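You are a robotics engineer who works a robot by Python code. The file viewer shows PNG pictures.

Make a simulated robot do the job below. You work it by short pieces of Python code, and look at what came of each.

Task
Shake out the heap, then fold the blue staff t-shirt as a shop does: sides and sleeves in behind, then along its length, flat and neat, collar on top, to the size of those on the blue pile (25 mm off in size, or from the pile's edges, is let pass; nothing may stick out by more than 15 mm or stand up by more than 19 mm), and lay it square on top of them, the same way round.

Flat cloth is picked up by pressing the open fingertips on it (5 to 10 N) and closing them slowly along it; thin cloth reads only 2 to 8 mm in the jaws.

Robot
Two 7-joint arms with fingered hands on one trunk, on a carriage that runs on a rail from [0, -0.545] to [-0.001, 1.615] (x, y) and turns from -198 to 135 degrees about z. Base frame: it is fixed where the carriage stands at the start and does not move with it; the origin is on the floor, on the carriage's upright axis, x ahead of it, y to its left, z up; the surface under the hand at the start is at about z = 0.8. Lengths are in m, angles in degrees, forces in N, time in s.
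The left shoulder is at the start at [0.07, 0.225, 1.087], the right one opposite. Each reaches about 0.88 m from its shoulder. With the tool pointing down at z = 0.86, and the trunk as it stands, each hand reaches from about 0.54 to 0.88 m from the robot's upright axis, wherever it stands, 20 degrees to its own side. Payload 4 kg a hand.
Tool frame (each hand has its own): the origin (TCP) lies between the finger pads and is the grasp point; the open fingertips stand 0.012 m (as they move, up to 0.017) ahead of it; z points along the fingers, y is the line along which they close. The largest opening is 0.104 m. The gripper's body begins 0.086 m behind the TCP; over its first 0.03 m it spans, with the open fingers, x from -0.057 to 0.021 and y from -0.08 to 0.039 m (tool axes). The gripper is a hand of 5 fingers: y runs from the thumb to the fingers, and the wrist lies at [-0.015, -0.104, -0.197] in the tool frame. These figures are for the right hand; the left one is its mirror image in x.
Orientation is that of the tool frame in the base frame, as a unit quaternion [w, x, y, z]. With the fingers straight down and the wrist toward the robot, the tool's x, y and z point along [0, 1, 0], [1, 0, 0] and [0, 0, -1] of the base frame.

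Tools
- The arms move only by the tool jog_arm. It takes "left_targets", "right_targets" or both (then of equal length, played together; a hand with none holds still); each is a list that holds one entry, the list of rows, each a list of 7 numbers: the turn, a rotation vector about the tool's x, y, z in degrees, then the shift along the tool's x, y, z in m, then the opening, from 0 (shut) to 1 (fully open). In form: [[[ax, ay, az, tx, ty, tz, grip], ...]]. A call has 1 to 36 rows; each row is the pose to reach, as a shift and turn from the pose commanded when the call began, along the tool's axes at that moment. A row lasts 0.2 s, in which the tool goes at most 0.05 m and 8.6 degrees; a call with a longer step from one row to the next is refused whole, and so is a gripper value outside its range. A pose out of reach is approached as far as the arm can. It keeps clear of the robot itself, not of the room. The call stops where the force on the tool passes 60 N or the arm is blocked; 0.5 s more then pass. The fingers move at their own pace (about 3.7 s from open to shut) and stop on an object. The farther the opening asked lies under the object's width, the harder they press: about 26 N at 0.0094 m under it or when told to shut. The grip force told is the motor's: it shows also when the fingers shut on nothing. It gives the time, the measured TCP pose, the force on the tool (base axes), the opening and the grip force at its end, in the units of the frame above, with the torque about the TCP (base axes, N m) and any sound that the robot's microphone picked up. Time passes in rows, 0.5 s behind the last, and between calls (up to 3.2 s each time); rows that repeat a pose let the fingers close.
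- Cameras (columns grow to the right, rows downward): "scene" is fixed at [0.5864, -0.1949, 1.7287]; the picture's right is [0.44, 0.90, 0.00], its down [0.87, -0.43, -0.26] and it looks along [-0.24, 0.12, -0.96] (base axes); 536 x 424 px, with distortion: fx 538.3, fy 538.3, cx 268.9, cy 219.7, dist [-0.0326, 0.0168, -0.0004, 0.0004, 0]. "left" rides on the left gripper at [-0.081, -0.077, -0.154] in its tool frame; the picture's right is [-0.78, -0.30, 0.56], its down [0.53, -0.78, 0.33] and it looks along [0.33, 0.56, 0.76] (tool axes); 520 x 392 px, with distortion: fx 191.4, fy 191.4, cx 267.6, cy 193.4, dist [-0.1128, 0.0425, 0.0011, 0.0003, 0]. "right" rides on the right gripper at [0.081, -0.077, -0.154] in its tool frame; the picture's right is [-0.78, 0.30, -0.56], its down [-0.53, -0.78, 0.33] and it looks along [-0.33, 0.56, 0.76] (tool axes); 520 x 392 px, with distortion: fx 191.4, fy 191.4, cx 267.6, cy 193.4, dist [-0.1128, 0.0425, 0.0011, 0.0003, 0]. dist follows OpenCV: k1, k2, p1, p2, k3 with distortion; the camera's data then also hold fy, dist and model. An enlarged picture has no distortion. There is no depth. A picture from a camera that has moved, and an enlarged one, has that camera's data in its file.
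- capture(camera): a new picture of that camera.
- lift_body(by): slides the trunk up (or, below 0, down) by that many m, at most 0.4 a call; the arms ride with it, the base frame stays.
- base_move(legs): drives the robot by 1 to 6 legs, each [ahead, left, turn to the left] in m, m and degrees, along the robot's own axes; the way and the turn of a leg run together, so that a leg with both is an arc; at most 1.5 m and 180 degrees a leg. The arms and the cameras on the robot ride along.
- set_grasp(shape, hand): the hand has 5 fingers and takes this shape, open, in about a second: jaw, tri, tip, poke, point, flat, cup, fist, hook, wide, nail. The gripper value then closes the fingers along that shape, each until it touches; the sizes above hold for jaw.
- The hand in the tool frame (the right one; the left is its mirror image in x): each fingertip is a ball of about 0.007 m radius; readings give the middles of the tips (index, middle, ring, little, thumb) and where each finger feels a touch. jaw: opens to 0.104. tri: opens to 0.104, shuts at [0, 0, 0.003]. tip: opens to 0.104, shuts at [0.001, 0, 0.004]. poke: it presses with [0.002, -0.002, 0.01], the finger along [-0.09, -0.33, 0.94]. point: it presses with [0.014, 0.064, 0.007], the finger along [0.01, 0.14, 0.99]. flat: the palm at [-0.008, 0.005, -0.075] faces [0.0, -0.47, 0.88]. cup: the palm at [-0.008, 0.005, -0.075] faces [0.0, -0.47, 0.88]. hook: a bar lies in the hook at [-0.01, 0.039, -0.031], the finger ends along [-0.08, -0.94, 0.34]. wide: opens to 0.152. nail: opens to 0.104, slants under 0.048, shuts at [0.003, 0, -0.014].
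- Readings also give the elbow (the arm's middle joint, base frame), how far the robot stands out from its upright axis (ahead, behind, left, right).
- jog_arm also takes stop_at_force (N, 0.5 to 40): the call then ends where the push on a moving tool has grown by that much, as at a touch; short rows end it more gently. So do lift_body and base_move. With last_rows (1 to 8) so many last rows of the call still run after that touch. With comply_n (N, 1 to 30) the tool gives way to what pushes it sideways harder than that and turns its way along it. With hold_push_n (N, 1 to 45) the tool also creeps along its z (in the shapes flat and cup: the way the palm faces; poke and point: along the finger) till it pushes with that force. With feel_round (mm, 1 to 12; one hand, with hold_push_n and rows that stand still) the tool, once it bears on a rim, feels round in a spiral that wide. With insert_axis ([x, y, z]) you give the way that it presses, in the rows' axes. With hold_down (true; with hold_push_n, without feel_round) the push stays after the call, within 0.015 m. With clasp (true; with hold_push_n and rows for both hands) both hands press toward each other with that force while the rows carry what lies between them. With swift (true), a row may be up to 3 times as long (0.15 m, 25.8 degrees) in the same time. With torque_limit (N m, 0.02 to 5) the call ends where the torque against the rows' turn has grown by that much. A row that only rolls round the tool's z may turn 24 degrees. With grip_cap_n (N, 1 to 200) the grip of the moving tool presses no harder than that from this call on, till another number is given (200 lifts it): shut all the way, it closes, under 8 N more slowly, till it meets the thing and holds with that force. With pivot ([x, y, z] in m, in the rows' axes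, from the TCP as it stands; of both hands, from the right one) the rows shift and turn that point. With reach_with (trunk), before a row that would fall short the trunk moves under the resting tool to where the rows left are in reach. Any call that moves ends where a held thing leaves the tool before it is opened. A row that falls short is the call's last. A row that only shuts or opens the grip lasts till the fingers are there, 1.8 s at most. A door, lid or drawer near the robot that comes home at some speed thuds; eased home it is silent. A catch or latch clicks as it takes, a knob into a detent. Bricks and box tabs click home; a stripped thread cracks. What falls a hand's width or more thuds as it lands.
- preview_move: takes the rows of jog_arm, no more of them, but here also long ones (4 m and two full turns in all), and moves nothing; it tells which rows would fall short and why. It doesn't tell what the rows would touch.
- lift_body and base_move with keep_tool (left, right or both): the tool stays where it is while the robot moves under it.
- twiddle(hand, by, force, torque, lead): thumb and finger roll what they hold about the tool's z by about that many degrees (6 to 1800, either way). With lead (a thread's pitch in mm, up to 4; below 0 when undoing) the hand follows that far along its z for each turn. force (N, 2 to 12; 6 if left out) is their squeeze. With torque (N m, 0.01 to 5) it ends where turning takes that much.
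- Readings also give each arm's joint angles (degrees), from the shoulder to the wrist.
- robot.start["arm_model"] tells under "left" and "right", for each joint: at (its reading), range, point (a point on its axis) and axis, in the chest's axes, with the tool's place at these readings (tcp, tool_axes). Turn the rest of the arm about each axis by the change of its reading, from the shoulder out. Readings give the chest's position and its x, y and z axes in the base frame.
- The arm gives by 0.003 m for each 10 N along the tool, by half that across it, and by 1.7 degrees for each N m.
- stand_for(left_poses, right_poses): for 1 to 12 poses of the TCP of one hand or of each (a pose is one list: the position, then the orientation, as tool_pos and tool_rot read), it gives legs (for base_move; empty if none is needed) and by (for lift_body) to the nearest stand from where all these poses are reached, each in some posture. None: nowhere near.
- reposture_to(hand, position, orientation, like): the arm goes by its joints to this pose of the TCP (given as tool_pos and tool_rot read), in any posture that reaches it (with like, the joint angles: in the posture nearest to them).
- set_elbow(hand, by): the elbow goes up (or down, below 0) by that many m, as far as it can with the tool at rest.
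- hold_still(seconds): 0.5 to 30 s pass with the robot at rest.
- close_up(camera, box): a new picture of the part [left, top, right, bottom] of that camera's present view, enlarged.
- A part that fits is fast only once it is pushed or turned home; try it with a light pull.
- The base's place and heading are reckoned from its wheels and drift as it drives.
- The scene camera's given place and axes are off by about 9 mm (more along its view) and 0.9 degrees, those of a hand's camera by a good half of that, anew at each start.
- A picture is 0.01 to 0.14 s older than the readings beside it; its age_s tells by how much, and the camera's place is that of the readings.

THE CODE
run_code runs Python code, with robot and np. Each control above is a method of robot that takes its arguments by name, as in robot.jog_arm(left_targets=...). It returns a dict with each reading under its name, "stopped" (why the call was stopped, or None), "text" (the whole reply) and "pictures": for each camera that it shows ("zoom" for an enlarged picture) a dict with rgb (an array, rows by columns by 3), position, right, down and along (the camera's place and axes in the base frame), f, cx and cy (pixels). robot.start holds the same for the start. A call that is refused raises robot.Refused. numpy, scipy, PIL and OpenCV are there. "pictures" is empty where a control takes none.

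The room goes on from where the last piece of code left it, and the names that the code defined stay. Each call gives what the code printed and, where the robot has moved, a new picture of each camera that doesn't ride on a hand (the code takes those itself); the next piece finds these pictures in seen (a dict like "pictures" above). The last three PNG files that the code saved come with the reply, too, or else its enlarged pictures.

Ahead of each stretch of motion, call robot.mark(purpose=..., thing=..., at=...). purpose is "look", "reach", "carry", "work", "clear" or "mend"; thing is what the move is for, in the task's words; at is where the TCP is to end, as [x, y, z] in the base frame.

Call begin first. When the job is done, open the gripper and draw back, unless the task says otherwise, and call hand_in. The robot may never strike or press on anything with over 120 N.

Request:
begin()

```text
The code runs in /workdir/runs/start0.
clock: 0.0
left_tool_pos: [0.6126, 0.0796, 1.0551]
left_tool_rot: [-0.001, 0.707, 0.708, -0.001]
left_force: [0.0, 0.0, 0.0]
left_torque: [0.0, 0.0, 0.0]
left_finger_gap: 0.1037
left_grasp_force: 0.1
left_shape: jaw
left_fingertips: [[-0.0061, 0.0578, 0.0031], [0.0108, 0.0587, 0.004], [0.0278, 0.06, -0.0005], [0.0427, 0.0569, -0.0186], [0.0002, -0.0583, 0.0022]]
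left_joint angles: [93.8, 25.7, -66.5, 92.3, 60.5, -97.8, 58.4]
left_elbow: [0.383, 0.356, 1.116]
right_tool_pos: [0.4959, -0.38, 1.1538]
right_tool_rot: [-0.001, 0.707, 0.707, 0.0]
right_force: [0.0, 0.0, 0.0]
right_torque: [0.0, 0.0, 0.0]
right_finger_gap: 0.1037
right_grasp_force: 0.1
right_shape: jaw
right_fingertips: [[0.0057, 0.0586, 0.0028], [-0.0107, 0.0588, 0.0042], [-0.0279, 0.0588, 0.0007], [-0.0429, 0.0576, -0.0189], [0.0002, -0.059, 0.0017]]
right_joint angles: [-4.5, 121.8, 27.4, 101.3, 110.8, -68.5, 25.8]
right_elbow: [0.102, -0.509, 1.272]
trunk travel left (down, up): [-0.582, 0.358]
robot x, y, heading: [-0.0002, -0.0032, -0.0]
stands out: [0.69, 0.23, 1.84, 0.76]
chest position: [-0.0, 0.0, 1.0871]
chest axes: [[1.0, 0.0, 0.0], [0.0, 1.0, 0.0], [0.0, 0.0, 1.0]]
at 0 s; pictures: scene
```

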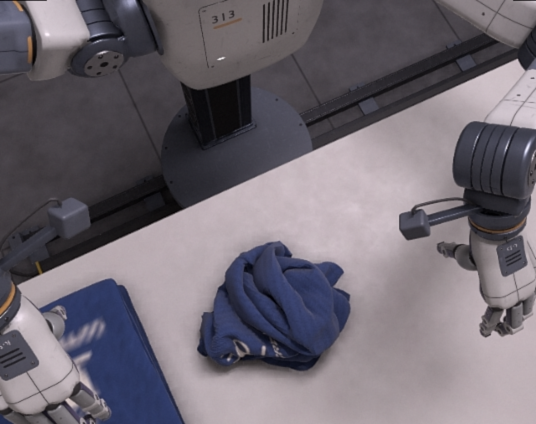

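```python
import json
from PIL import Image
print(robot.start.keys())
for k,v in robot.start.items():
    if k not in('pictures','text'): print(k, v)
def save(p,name,s=1):
    im=Image.fromarray(p['rgb'])
    if s!=1: im=im.resize((im.width*s,im.height*s),Image.LANCZOS)
    im.save(name)
P={}
for c in ['scene','left','right']:
    r=robot.capture(camera=c); p=r['pictures'][c]; P[c]=p
    print(c,{k:v for k,v in p.items() if k!='rgb'})
    save(p,c+'.png',2)
```

```text
dict_keys(['stopped', 'text', 'clock', 'left_tool_pos', 'left_tool_rot', 'left_force', 'left_torque', 'left_finger_gap', 'left_grasp_force', 'left_shape', 'left_fingertips', 'left_joint angles', 'left_elbow', 'right_tool_pos', 'right_tool_rot', 'right_force', 'right_torque', 'right_finger_gap', 'right_grasp_force', 'right_shape', 'right_fingertips', 'right_joint angles', 'right_elbow', 'trunk travel left (down, up)', 'robot x, y, heading', 'stands out', 'chest position', 'chest axes', 'pictures', 'arm_model'])
stopped None
clock 0.0
left_tool_pos [0.6126, 0.0796, 1.0551]
left_tool_rot [-0.001, 0.707, 0.708, -0.001]
left_force [0.0, 0.0, 0.0]
left_torque [0.0, 0.0, 0.0]
left_finger_gap 0.1037
left_grasp_force 0.1
left_shape jaw
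left_fingertips [[-0.0061, 0.0578, 0.0031], [0.0108, 0.0587, 0.004], [0.0278, 0.06, -0.0005], [0.0427, 0.0569, -0.0186], [0.0002, -0.0583, 0.0022]]
left_joint angles [93.8, 25.7, -66.5, 92.3, 60.5, -97.8, 58.4]
left_elbow [0.383, 0.356, 1.116]
right_tool_pos [0.4959, -0.38, 1.1538]
right_tool_rot [-0.001, 0.707, 0.707, 0.0]
right_force [0.0, 0.0, 0.0]
right_torque [0.0, 0.0, 0.0]
right_finger_gap 0.1037
right_grasp_force 0.1
right_shape jaw
right_fingertips [[0.0057, 0.0586, 0.0028], [-0.0107, 0.0588, 0.0042], [-0.0279, 0.0588, 0.0007], [-0.0429, 0.0576, -0.0189], [0.0002, -0.059, 0.0017]]
right_joint angles [-4.5, 121.8, 27.4, 101.3, 110.8, -68.5, 25.8]
right_elbow [0.102, -0.509, 1.272]
trunk travel left (down, up) [-0.582, 0.358]
robot x, y, heading [-0.0002, -0.0032, -0.0]
stands out [0.69, 0.23, 1.84, 0.76]
chest position [-0.0, 0.0, 1.0871]
chest axes [[1.0, 0.0, 0.0], [0.0, 1.0, 0.0], [0.0, 0.0, 1.0]]
arm_model {'left': {'at': [93.81, 25.74, -66.48, 92.29, 60.54, -97.84, 58.36], 'range': [[-66.0, 170.0], [-23.0, 147.0], [-147.0, 147.0], [2.0, 144.0], [-164.0, 164.0], [-115.0, 115.0], [-172.0, 172.0]], 'point': [[0.07, 0.155, 0.0], [0.07, 0.225, 0.0], [0.1616, 0.2693, 0.0061], [0.383, 0.3561, 0.0288], [0.4355, 0.2779, 0.0736], [0.5083, 0.0945, 0.1654], [0.5414, 0.0945, 0.1214]], 'axis': [[0.0, -1.0, 0.0], [-0.0664, 0.0, 0.9978], [-0.8988, -0.4343, -0.0599], [0.2339, -0.3595, -0.9034], [-0.3347, 0.8426, -0.422], [-0.6797, -0.526, -0.5112], [-0.6009, -0.0002, 0.7993]], 'slides': [False, False, False, False, False, False, False], 'tcp': [0.6126, 0.0795, -0.0319], 'tool_axes': [[-0.0014, 1.0, -0.0008], [1.0, 0.0014, -0.0011], [-0.0011, -0.0008, -1.0]]}, 'right': {'at': [-4.53, 121.81, 27.43, 101.3, 110.81, -68.51, 25.81], 'range': [[-66.0, 170.0], [-23.0, 147.0], [-147.0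, 147.0], [2.0, 144.0], [-164.0, 164.0], [-115.0, 115.0], [-172.0, 172.0]], 'point': [[0.07, -0.155, 0.0], [0.07, -0.225, 0.0], [0.0742, -0.3117, 0.0536], [0.1024, -0.5091, 0.1851], [0.198, -0.4834, 0.2182], [0.3916, -0.3953, 0.2641], [0.4246, -0.3953, 0.2202]], 'axis': [[0.0, -1.0, 0.0], [-0.9969, 0.0, 0.079], [0.0416, -0.8498, 0.5254], [-0.3996, 0.4678, 0.7883], [0.8898, 0.4046, 0.211], [0.3479, -0.9007, 0.2602], [0.6008, 0.0011, -0.7994]], 'slides': [False, False, False, False, False, False, False], 'tcp': [0.4958, -0.38, 0.0668], 'tool_axes': [[0.0002, 1.0, 0.0016], [1.0, -0.0002, -0.0012], [-0.0012, 0.0016, -1.0]]}}
scene {'position': array([ 0.5864, -0.1949,  1.7287]), 'right': array([0.4411, 0.8974, 0.    ]), 'down': array([ 0.8658, -0.4256, -0.2632]), 'along': array([-0.2362,  0.1161, -0.9647]), 'f': 538.3, 'cx': 268.9, 'cy': 219.7, 'fy': 538.3, 'dist': array([-0.0326,  0.0168, -0.0004,  0.0004,  0.    ]), 'model': 'radial', 'age_s': 0.08}
left {'position': array([ 0.5357, -0.0022,  1.2095]), 'right': array([-0.2961, -0.7762, -0.5567]), 'down': array([-0.7766,  0.535 , -0.3327]), 'along': array([ 0.5561,  0.3338, -0.7612]), 'f': 191.4, 'cx': 267.6, 'cy': 193.4, 'fy': 191.4, 'dist': array([-0.1128,  0.0425,  0.0011,  0.0003,  0.    ]), 'model': 'radial', 'age_s': 0.03}
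right {'position': array([ 0.4199, -0.2988,  1.3079]), 'right': array([ 0.2945, -0.7778,  0.5552]), 'down': array([-0.7778, -0.5327, -0.3336]), 'along': array([ 0.5552, -0.3336, -0.7619]), 'f': 191.4, 'cx': 267.6, 'cy': 193.4, 'fy': 191.4, 'dist': array([-0.1128,  0.0425,  0.0011,  0.0003,  0.    ]), 'model': 'radial', 'age_s': 0.038}
at 0 s; pictures: scene.png, left.png, right.png
```

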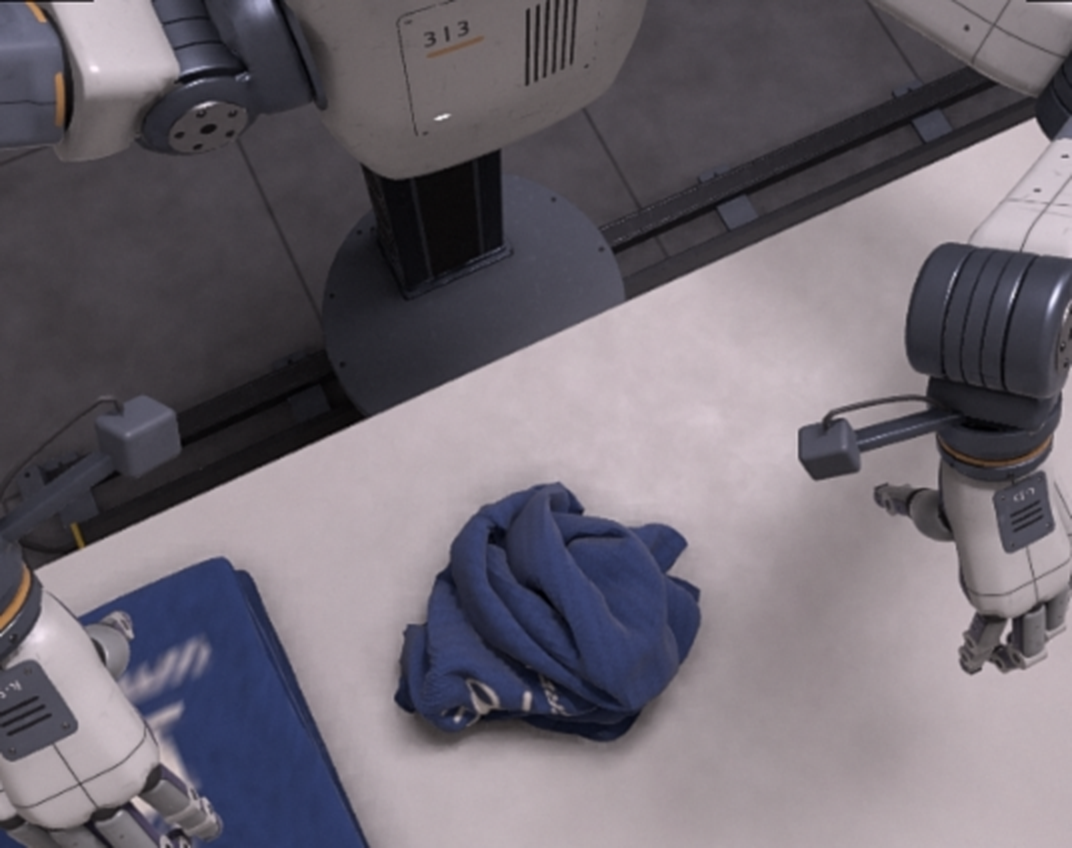

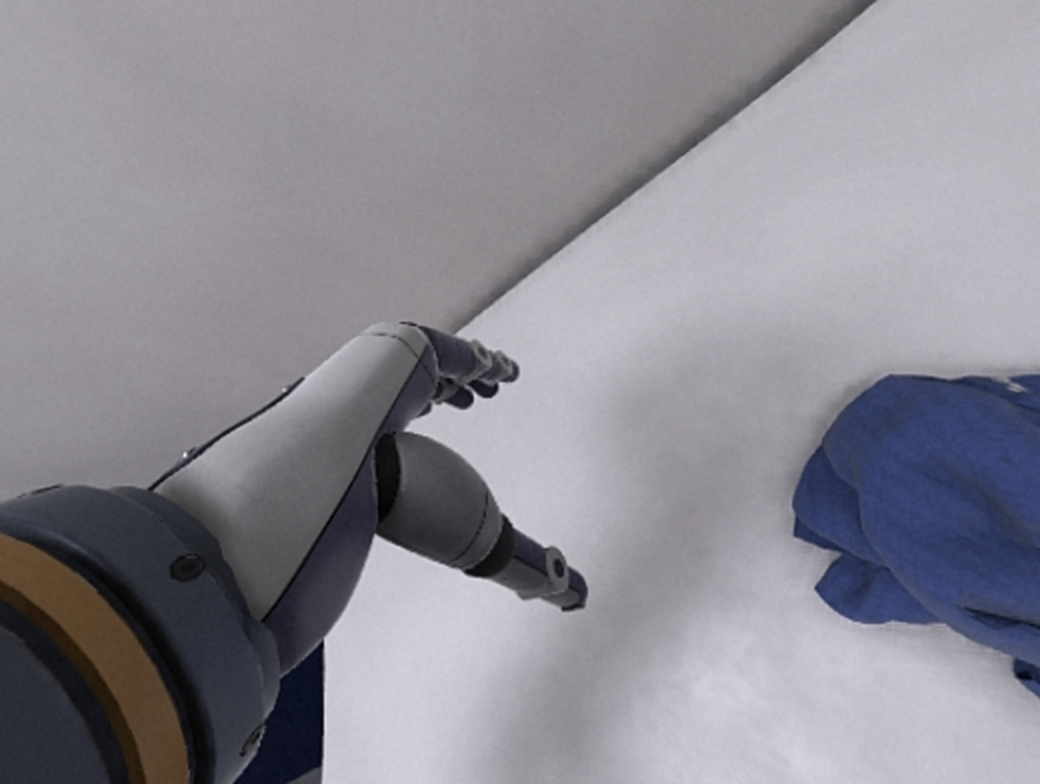

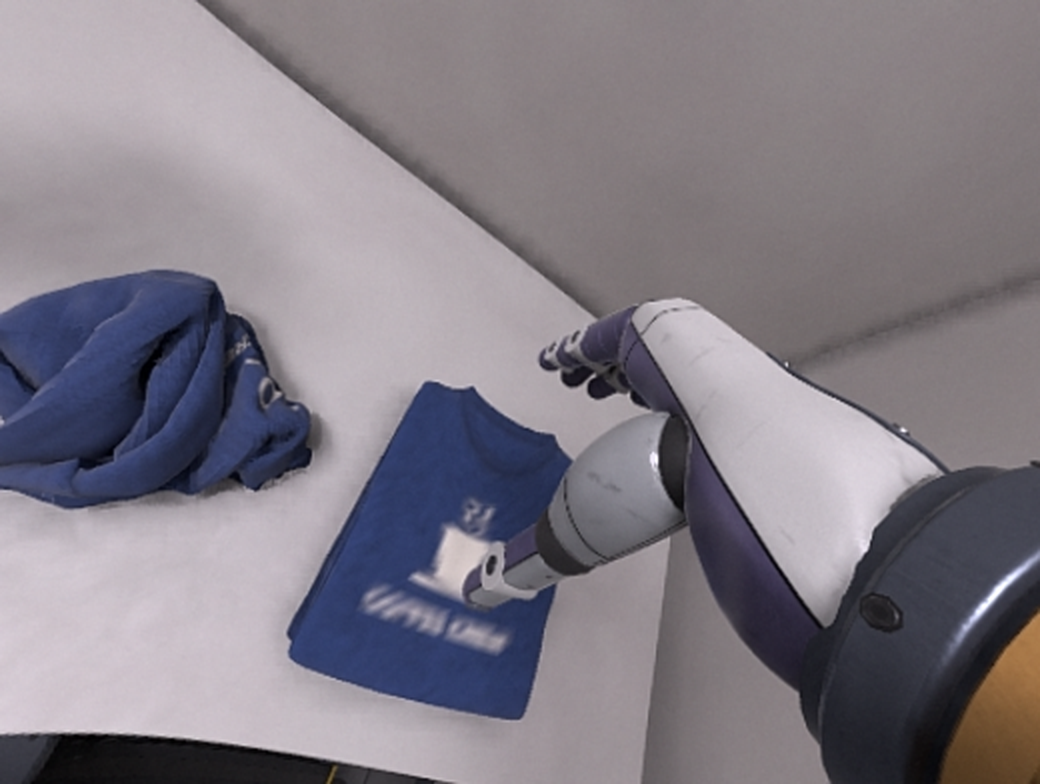

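```python
import cv2
from scipy.spatial.transform import Rotation as Rot
def proj(p,X):
    X=np.asarray(X,float); d=X-p['position']
    x=d@p['right']; y=d@p['down']; z=d@p['along']
    z=np.where(z>1e-3,z,np.nan)
    a=x/z;b=y/z
    if p.get('dist') is not None:
        k1,k2,p1,p2,k3=p['dist']; r2=a*a+b*b
        f=1+k1*r2+k2*r2*r2+k3*r2**3
        a,b=a*f+2*p1*a*b+p2*(r2+2*a*a), b*f+p1*(r2+2*b*b)+2*p2*a*b
    return np.stack([p['f']*a+p['cx'],p.get('fy',p['f'])*b+p['cy']],-1)
def ray(p,u,v):
    K=np.array([[p['f'],0,p['cx']],[0,p.get('fy',p['f']),p['cy']],[0,0,1]])
    D=np.array(p['dist'],float) if p.get('dist') is not None else np.zeros(5)
    a,b=cv2.undistortPointsIter(np.array([[[u,v]]],float),K,D,None,None,(3,100,1e-9))[0,0]
    d=a*p['right']+b*p['down']+p['along']
    return d/np.linalg.norm(d)
def hit(p,u,v,z=0.8):
    d=ray(p,u,v); t=(z-p['position'][2])/d[2]
    return p['position']+t*d
def tri(obs):
    A=np.zeros((3,3));b=np.zeros(3)
    for p,u,v in obs:
        d=ray(p,u,v);M=np.eye(3)-np.outer(d,d);A+=M;b+=M@p['position']
    X=np.linalg.solve(A,b)
    return X,[np.linalg.norm(np.cross(X-p['position'],ray(p,u,v))) for p,u,v in obs]
def ortho(p,name=None,xr=(0.2,1.1),yr=(-0.8,0.6),z=0.8,s=800,grid=0.1,gain=1.0):
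    # picture: up = +x, left = +y
    H=int((xr[1]-xr[0])*s);W=int((yr[1]-yr[0])*s)
    xs=xr[1]-(np.arange(H)+.5)/s; ys=yr[1]-(np.arange(W)+.5)/s
    X=np.stack(np.broadcast_arrays(xs[:,None],ys[None,:],z),-1)
    uv=np.nan_to_num(proj(p,X),nan=-10).astype(np.float32)
    im=cv2.remap(p['rgb'],uv[...,0],uv[...,1],cv2.INTER_CUBIC)
    if gain!=1: im=(255*(im/255.)**(1/gain)).astype(np.uint8)
    im=np.ascontiguousarray(im)
    if grid:
        ov=im.copy()
        for x in np.arange(np.ceil(xr[0]/grid)*grid,xr[1],grid):
            r=int((xr[1]-x)*s); cv2.line(ov,(0,r),(W,r),(255,255,0),1)
        for y in np.arange(np.ceil(yr[0]/grid)*grid,yr[1],grid):
            c=int((yr[1]-y)*s); cv2.line(ov,(c,0),(c,H),(255,255,0),1)
        im=cv2.addWeighted(ov,0.35,im,0.65,0)
        for x in np.arange(np.ceil(xr[0]/grid)*grid,xr[1],grid):
            r=int((xr[1]-x)*s); cv2.putText(im,'%.2f'%x,(2,r-2),0,0.4,(255,60,60),1)
        for y in np.arange(np.ceil(yr[0]/grid)*grid,yr[1],grid):
            c=int((yr[1]-y)*s); cv2.putText(im,'%.2f'%y,(c+2,12),0,0.4,(255,60,60),1)
    if name: Image.fromarray(im).save(name)
    return im
ortho(P['scene'],'o1.png');ortho(P['left'],'o2.png',xr=(0.1,1.3),yr=(-0.6,1.4),s=560);ortho(P['right'],'o3.png',xr=(0.2,1.2),yr=(-1.0,0.2),s=900)
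```

```text
at 0 s; pictures: o1.png, o2.png, o3.png
```

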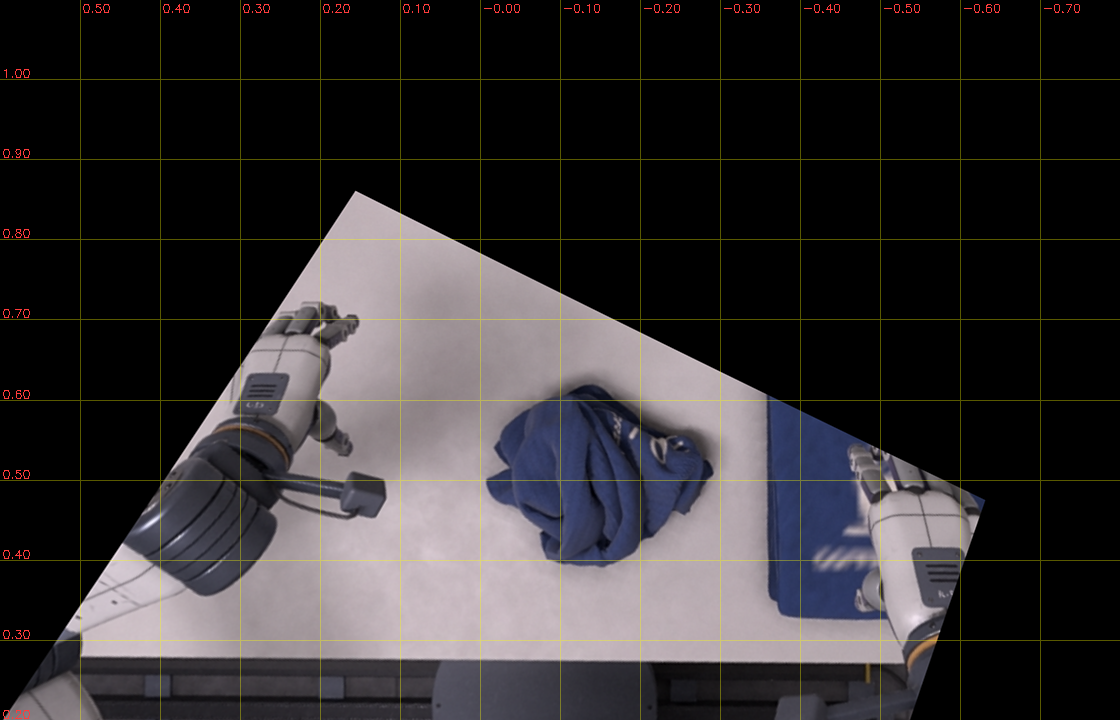

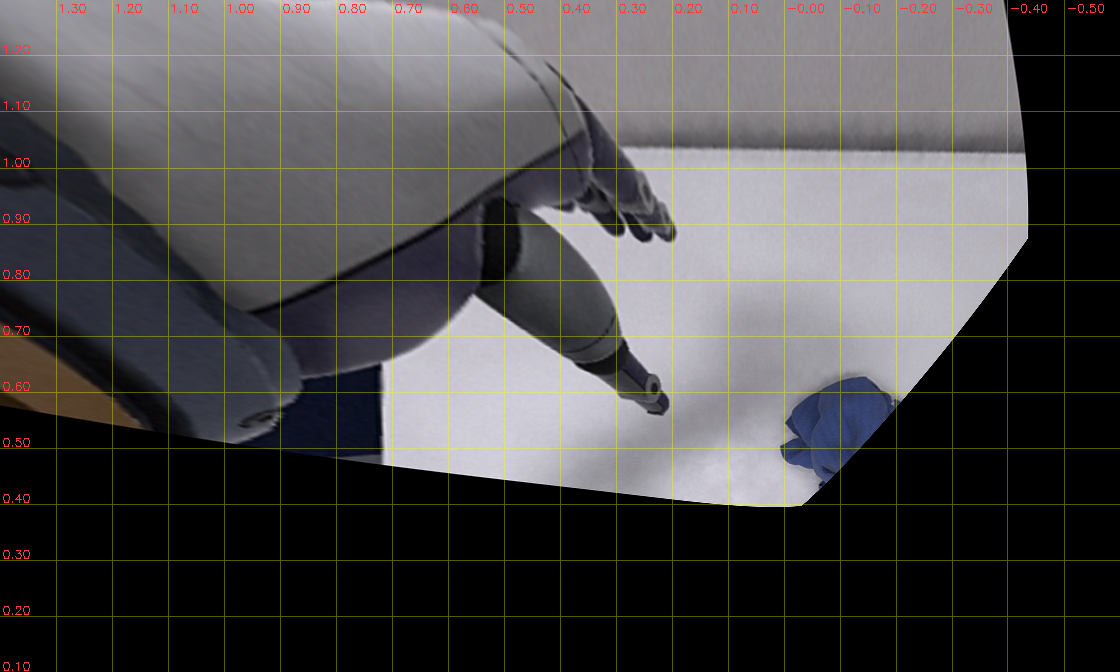

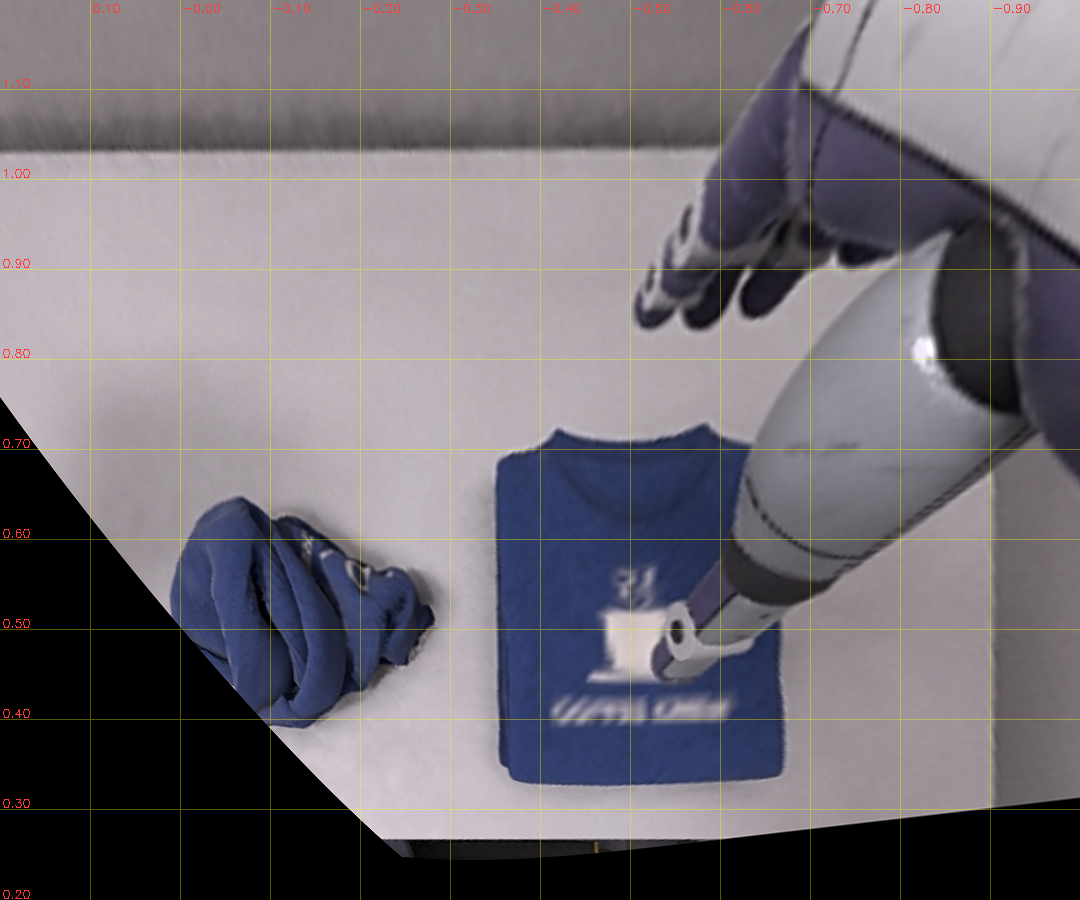

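```python
def zoom(cam,box,name=None,gain=1.0):
    r=robot.close_up(camera=cam,box=list(map(int,box))); p=r['pictures']['zoom']
    if name:
        im=p['rgb']
        if gain!=1: im=(255*(im/255.)**(1/gain)).astype(np.uint8)
        if im.shape[1]<700: im=cv2.resize(im,None,fx=2,fy=2,interpolation=cv2.INTER_CUBIC)
        Image.fromarray(im).save(name)
    return p
z1=zoom('scene',[185,228,365,385],'z1.png',1.5)
print(z1['rgb'].shape,{k:v for k,v in z1.items() if k!='rgb'})
z2=zoom('right',[0,110,180,280],'z2.png',1.5)
z3=zoom('left',[380,170,520,360],'z3.png',1.5)
```

```text
(421, 536, 3) {'position': array([ 0.5864, -0.1949,  1.7287]), 'right': array([0.4411, 0.8974, 0.    ]), 'down': array([ 0.8658, -0.4256, -0.2632]), 'along': array([-0.2362,  0.1161, -0.9647]), 'f': 1437.6, 'cx': 251.6, 'cy': -22.3, 'age_s': 0.08}
at 0 s; pictures: z1.png, z2.png, z3.png
```

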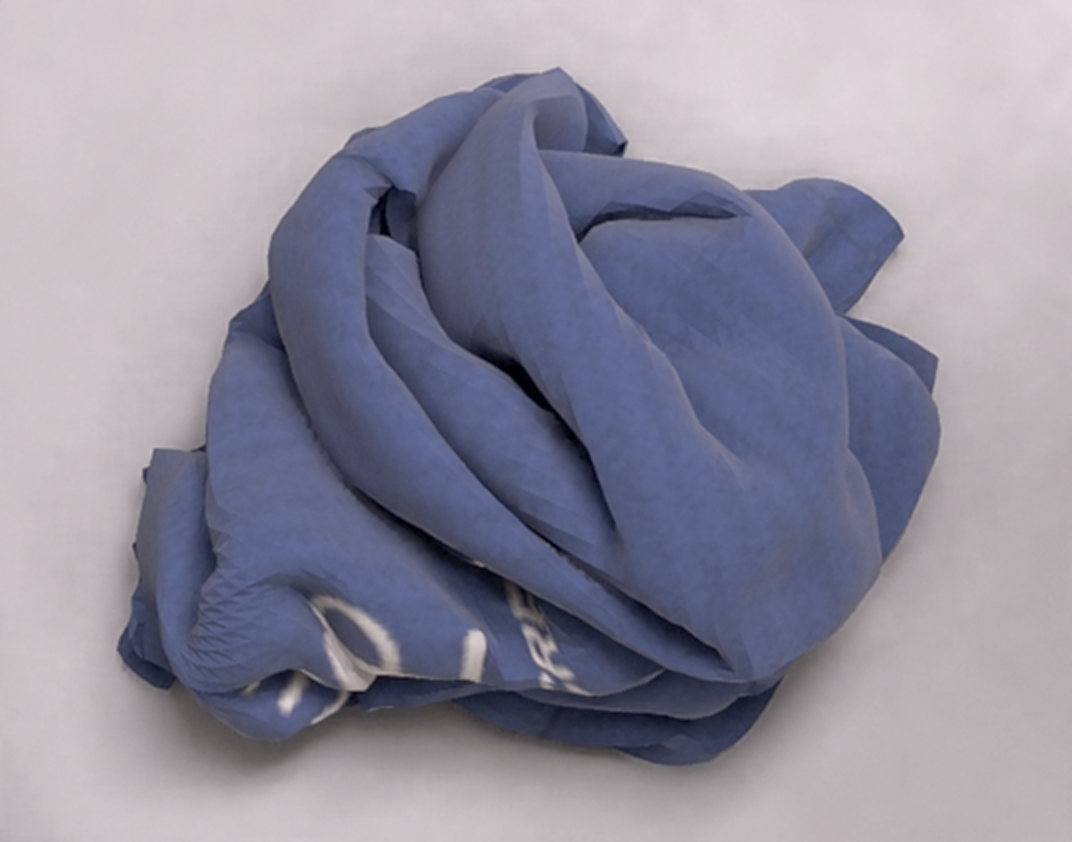

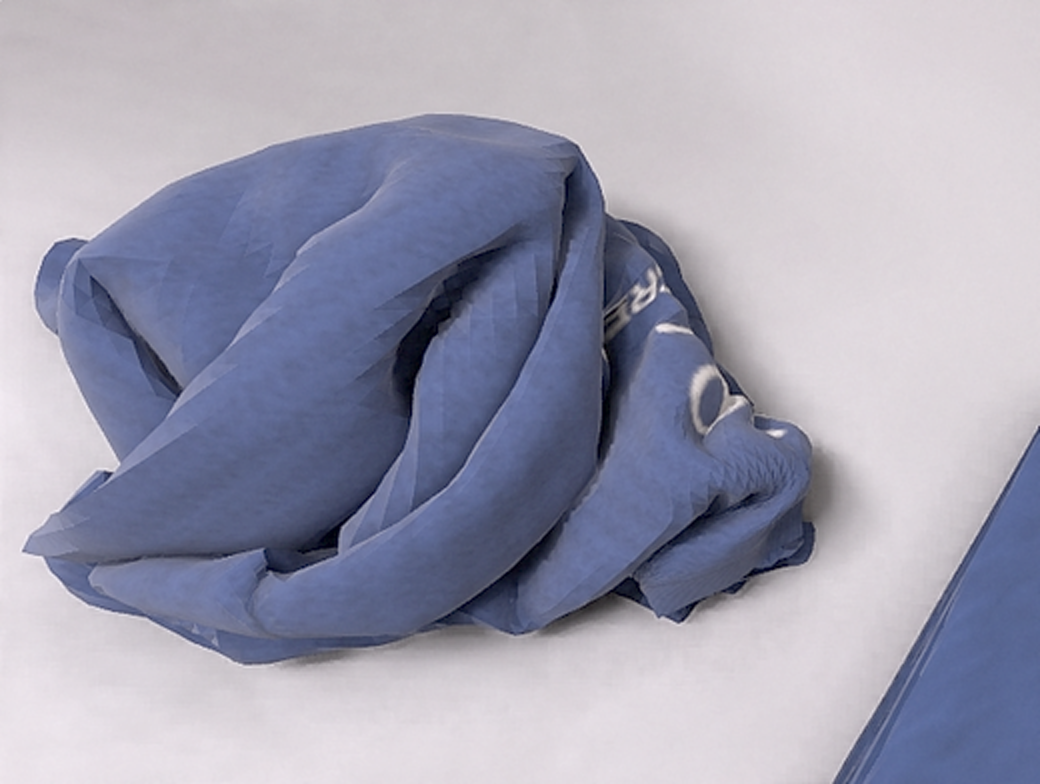

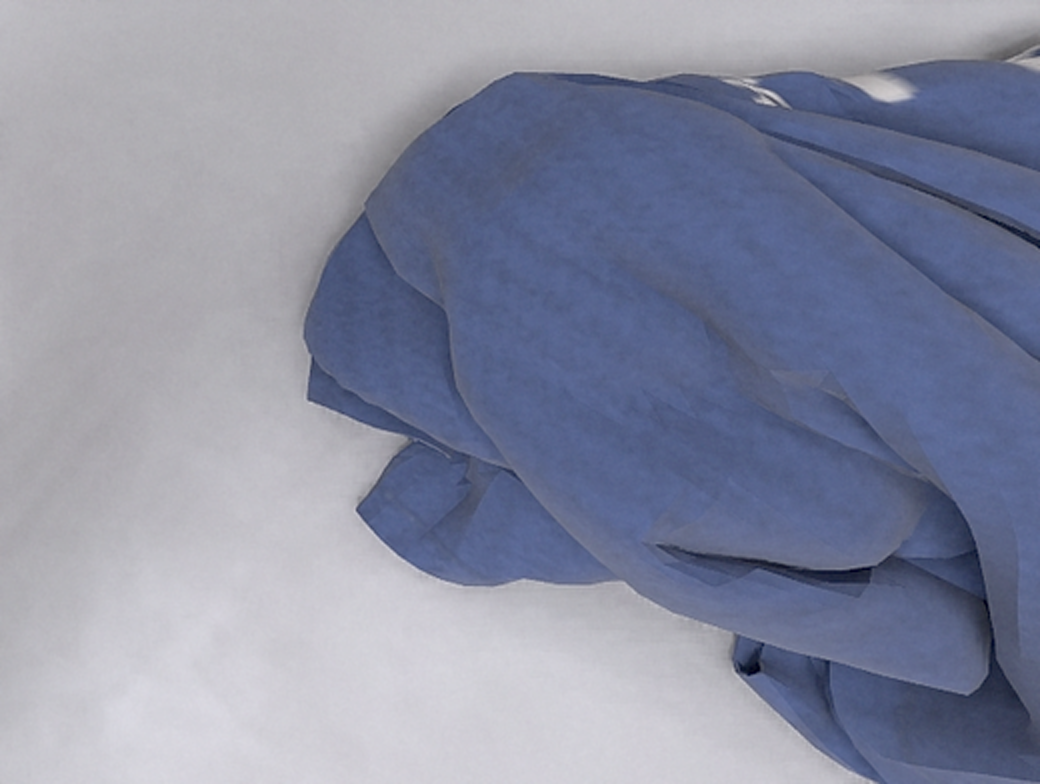

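```python
z4=zoom('scene',[185,300,275,375],'z1.png',1.6)
z5=zoom('right',[95,170,175,255],'z2.png',1.6)
z6=zoom('right',[120,170,320,375],'z3.png',1.3)
```

```text
at 0 s; pictures: z1.png, z2.png, z3.png
```

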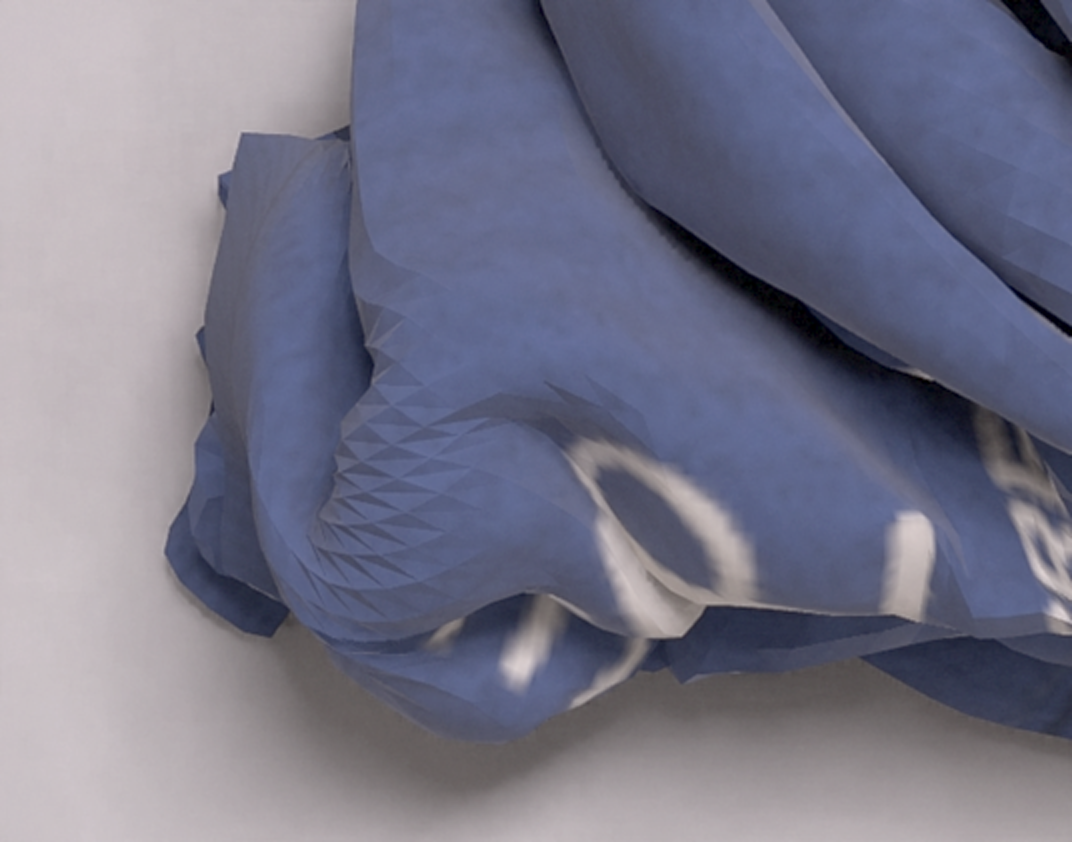

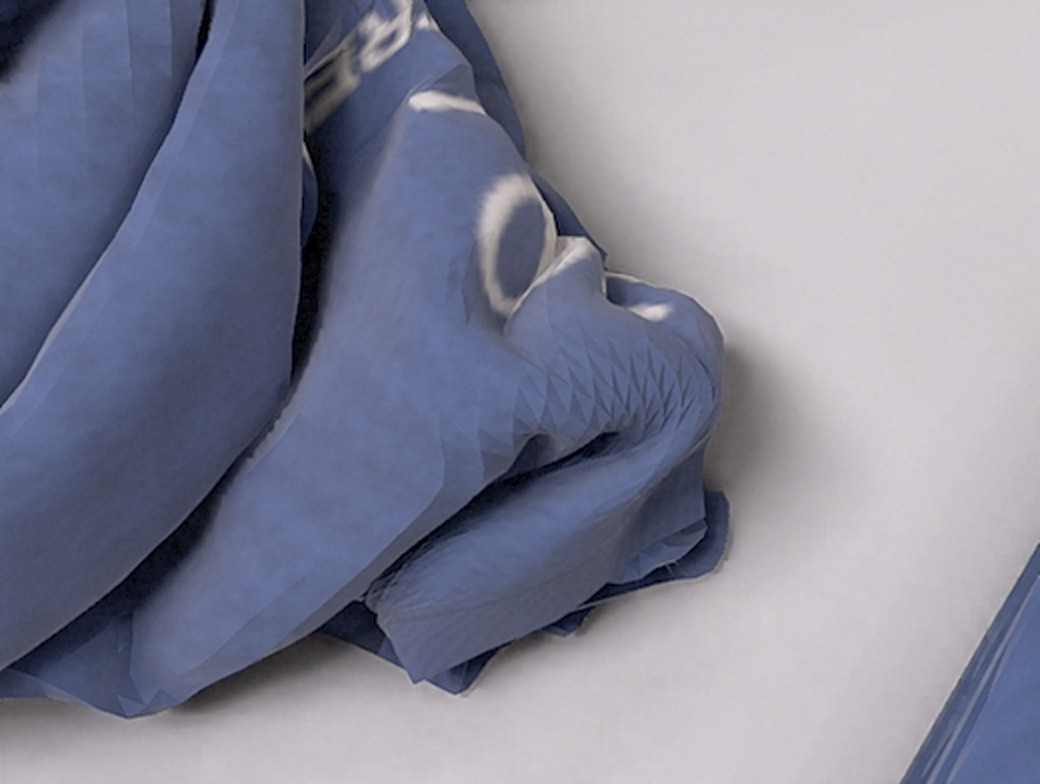

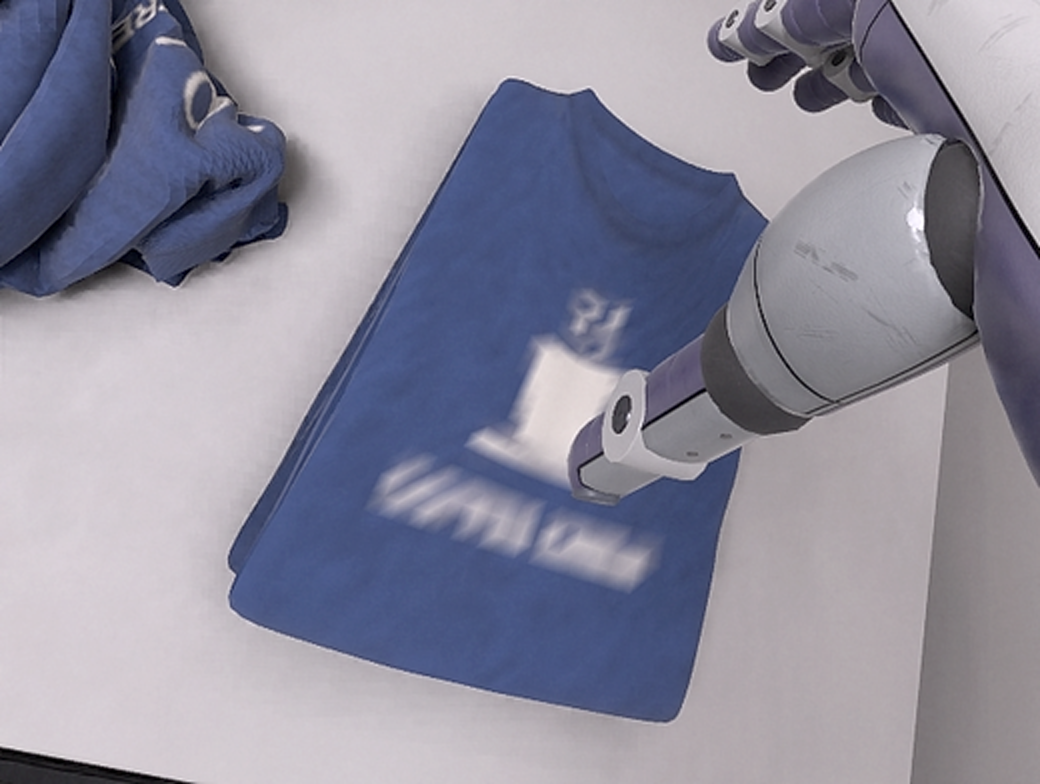

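```python
for a,b in [((240,133),(412,682)),((335,142),(372,598)),((168,552),(722,570)),((275,633),(722,492)),((912,513),(412,100)),((575,450),(507,312))]:
    print(tri([(z4,a[0]/2,a[1]/2),(z5,b[0]/2,b[1]/2)]))
print('heap pts')
print(tri([(z1,560/2,68/2),(z2,25/2,550/2)]))
print(tri([(z1,903/2,236/2),(z3,357/2,510/2)]))
print(tri([(z1,938/2,357/2),(z3,308/2,400/2)]))
print(tri([(z1,750/2,215/2),(z3,650/2,545/2),(z2,78/2,260/2)]))
print(tri([(z1,230/2,330/2),(z2,520/2,630/2)]))
print('pile', tri([(P['scene'],226/2,558/2),(z6,230/2,605/2)]))
for q in [(230,605),(680,720),(503,80),(588,90),(735,175)]:
    print(hit(z6,q[0]/2,q[1]/2,0.83))
AM=robot.start['arm_model']
def fk(h,q):
    m=AM[h]; T=np.eye(4); pts=[]
    for i in range(7):
        ax=np.array(m['axis'][i]);ax/=np.linalg.norm(ax);p=np.array(m['point'][i])
        pts.append(T[:3,:3]@p+T[:3,3])
        R=Rot.from_rotvec(ax*np.radians(q[i]-m['at'][i])).as_matrix()
        M=np.eye(4);M[:3,:3]=R;M[:3,3]=p-R@p
        T=T@M
    return T[:3,:3]@np.array(m['tcp'])+T[:3,3], T[:3,:3]@np.array(m['tool_axes']).T, pts
print(fk('left',AM['left']['at'])[:2])
print(robot.capture(camera='scene').keys())
```

```text
(array([ 0.45832672, -0.25105101,  0.83035325]), [np.float64(0.003535776826727924), np.float64(0.0035357768267279713)])
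(array([ 0.46845144, -0.23745794,  0.853589  ]), [np.float64(0.003983519427493658), np.float64(0.003983519427493793)])
(array([ 0.50866018, -0.28880442,  0.8104691 ]), [np.float64(0.0015430052181367926), np.float64(0.0015430052181368828)])
(array([ 0.5259998 , -0.27851607,  0.81142989]), [np.float64(0.0023792831533163677), np.float64(0.0023792831533164097)])
(array([ 0.55402243, -0.18628329,  0.89145961]), [np.float64(0.0033095424303783857), np.float64(0.0033095424303784472)])
(array([ 0.52593954, -0.22468968,  0.88010491]), [np.float64(0.0026811190122157276), np.float64(0.002681119012215756)])
heap pts
(array([ 0.40597825, -0.08623629,  0.84098145]), [np.float64(0.004505622952608539), np.float64(0.004505622952608451)])
(array([0.49505507, 0.00804154, 0.72057875]), [np.float64(0.0006398448347174408), np.float64(0.0006398448347174514)])
(array([ 0.54123649, -0.00301785,  0.73523726]), [np.float64(0.0031905612966317246), np.float64(0.0031905612966317883)])
(array([ 0.48299472, -0.05619875,  0.89245722]), [np.float64(0.007889454145357891), np.float64(0.003895131826503121), np.float64(0.004559011014334035)])
(array([ 0.43547733, -0.21408353,  0.83585239]), [np.float64(0.004224163708055242), np.float64(0.004224163708055253)])
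pile (array([ 0.33327656, -0.37343152,  0.79522429]), [np.float64(0.001760261661611414), np.float64(0.001760261661611365)])
[ 0.33842725 -0.36689478  0.83      ]
[ 0.34295959 -0.65165885  0.83      ]
[ 0.66926394 -0.35102236  0.83      ]
[ 0.70224048 -0.41365301  0.83      ]
[ 0.71005726 -0.56958214  0.83      ]
(array([ 0.6126,  0.0795, -0.0319]), array([[-1.4e-03,  1.0e+00, -1.1e-03],
       [ 1.0e+00,  1.4e-03, -8.0e-04],
       [-8.0e-04, -1.1e-03, -1.0e+00]]))
dict_keys(['stopped', 'text', 'taken', 'pictures'])
at 0 s; pictures: none, as the robot has not moved
```

```python
S=dict(robot.start)
def q2R(q): return Rot.from_quat([q[1],q[2],q[3],q[0]]).as_matrix()
def R2q(R):
    x,y,z,w=Rot.from_matrix(R).as_quat(); return [w,x,y,z]
def pose(h,S_=None):
    s=S_ or S
    return np.array(s[h+'_tool_pos'],float),q2R(s[h+'_tool_rot'])
def tips(h,S_=None):
    s=S_ or S
    p,R=pose(h,s); return p+np.array(s[h+'_fingertips'])@R.T
def draw(p,pts,name,gain=1.3,r3=0.007):
    im=(255*(p['rgb']/255.)**(1/gain)).astype(np.uint8)
    im=cv2.resize(im,None,fx=2,fy=2,interpolation=cv2.INTER_CUBIC)
    for X in pts:
        uv=proj(p,X)
        if np.isfinite(uv).all() and abs(uv).max()<1e4:
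            rr=r3*p['f']/((X-p['position'])@p['along'])*2
            cv2.circle(im,(int(uv[0]*2+.5),int(uv[1]*2+.5)),max(2,int(rr)),(255,0,0),1)
    Image.fromarray(im).save(name)
za=zoom('scene',[420,225,536,350]);draw(za,tips('left'),'z1.png')
zb=zoom('scene',[10,295,150,424]);draw(zb,tips('right'),'z2.png')
zc=zoom('left',[190,150,330,320]);draw(zc,tips('left'),'z3.png')
```

```text
at 0 s; pictures: z1.png, z2.png, z3.png
```

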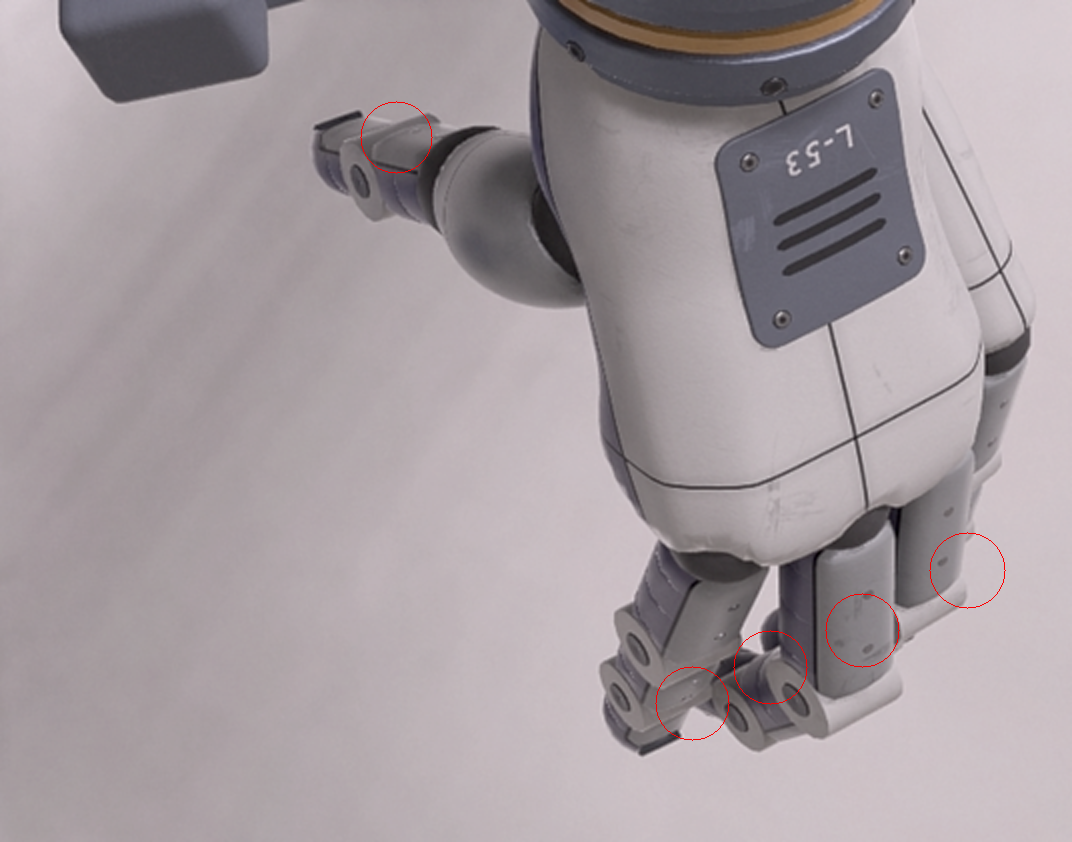

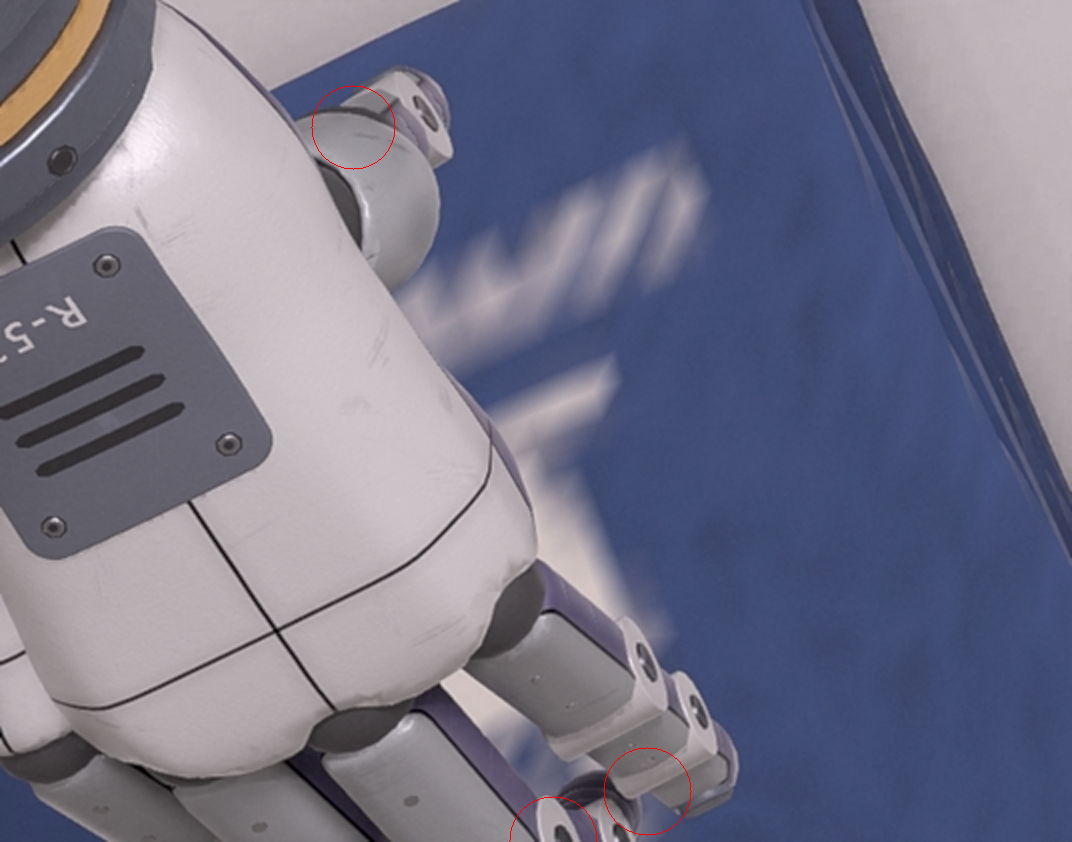

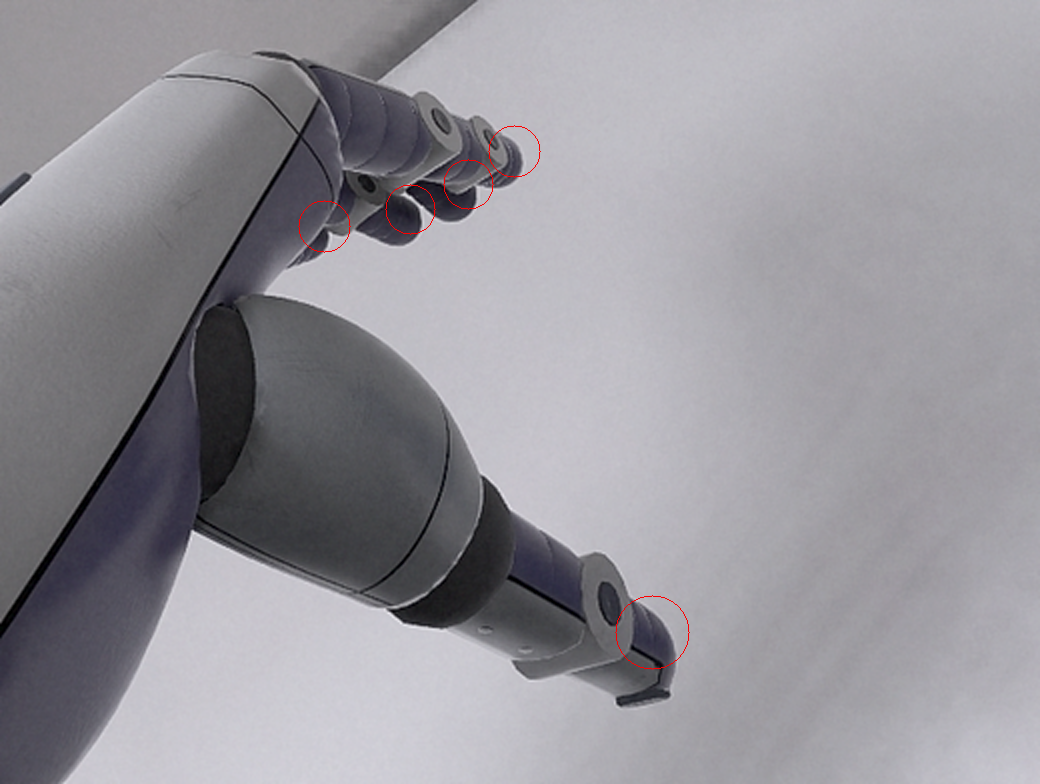

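```python
zd=zoom('right',[215,150,345,320]);draw(zd,tips('right'),'z1.png')
ze=zoom('left',[90,290,230,392],'z2.png',1.5)
```

```text
at 0 s; pictures: z1.png, z2.png
```

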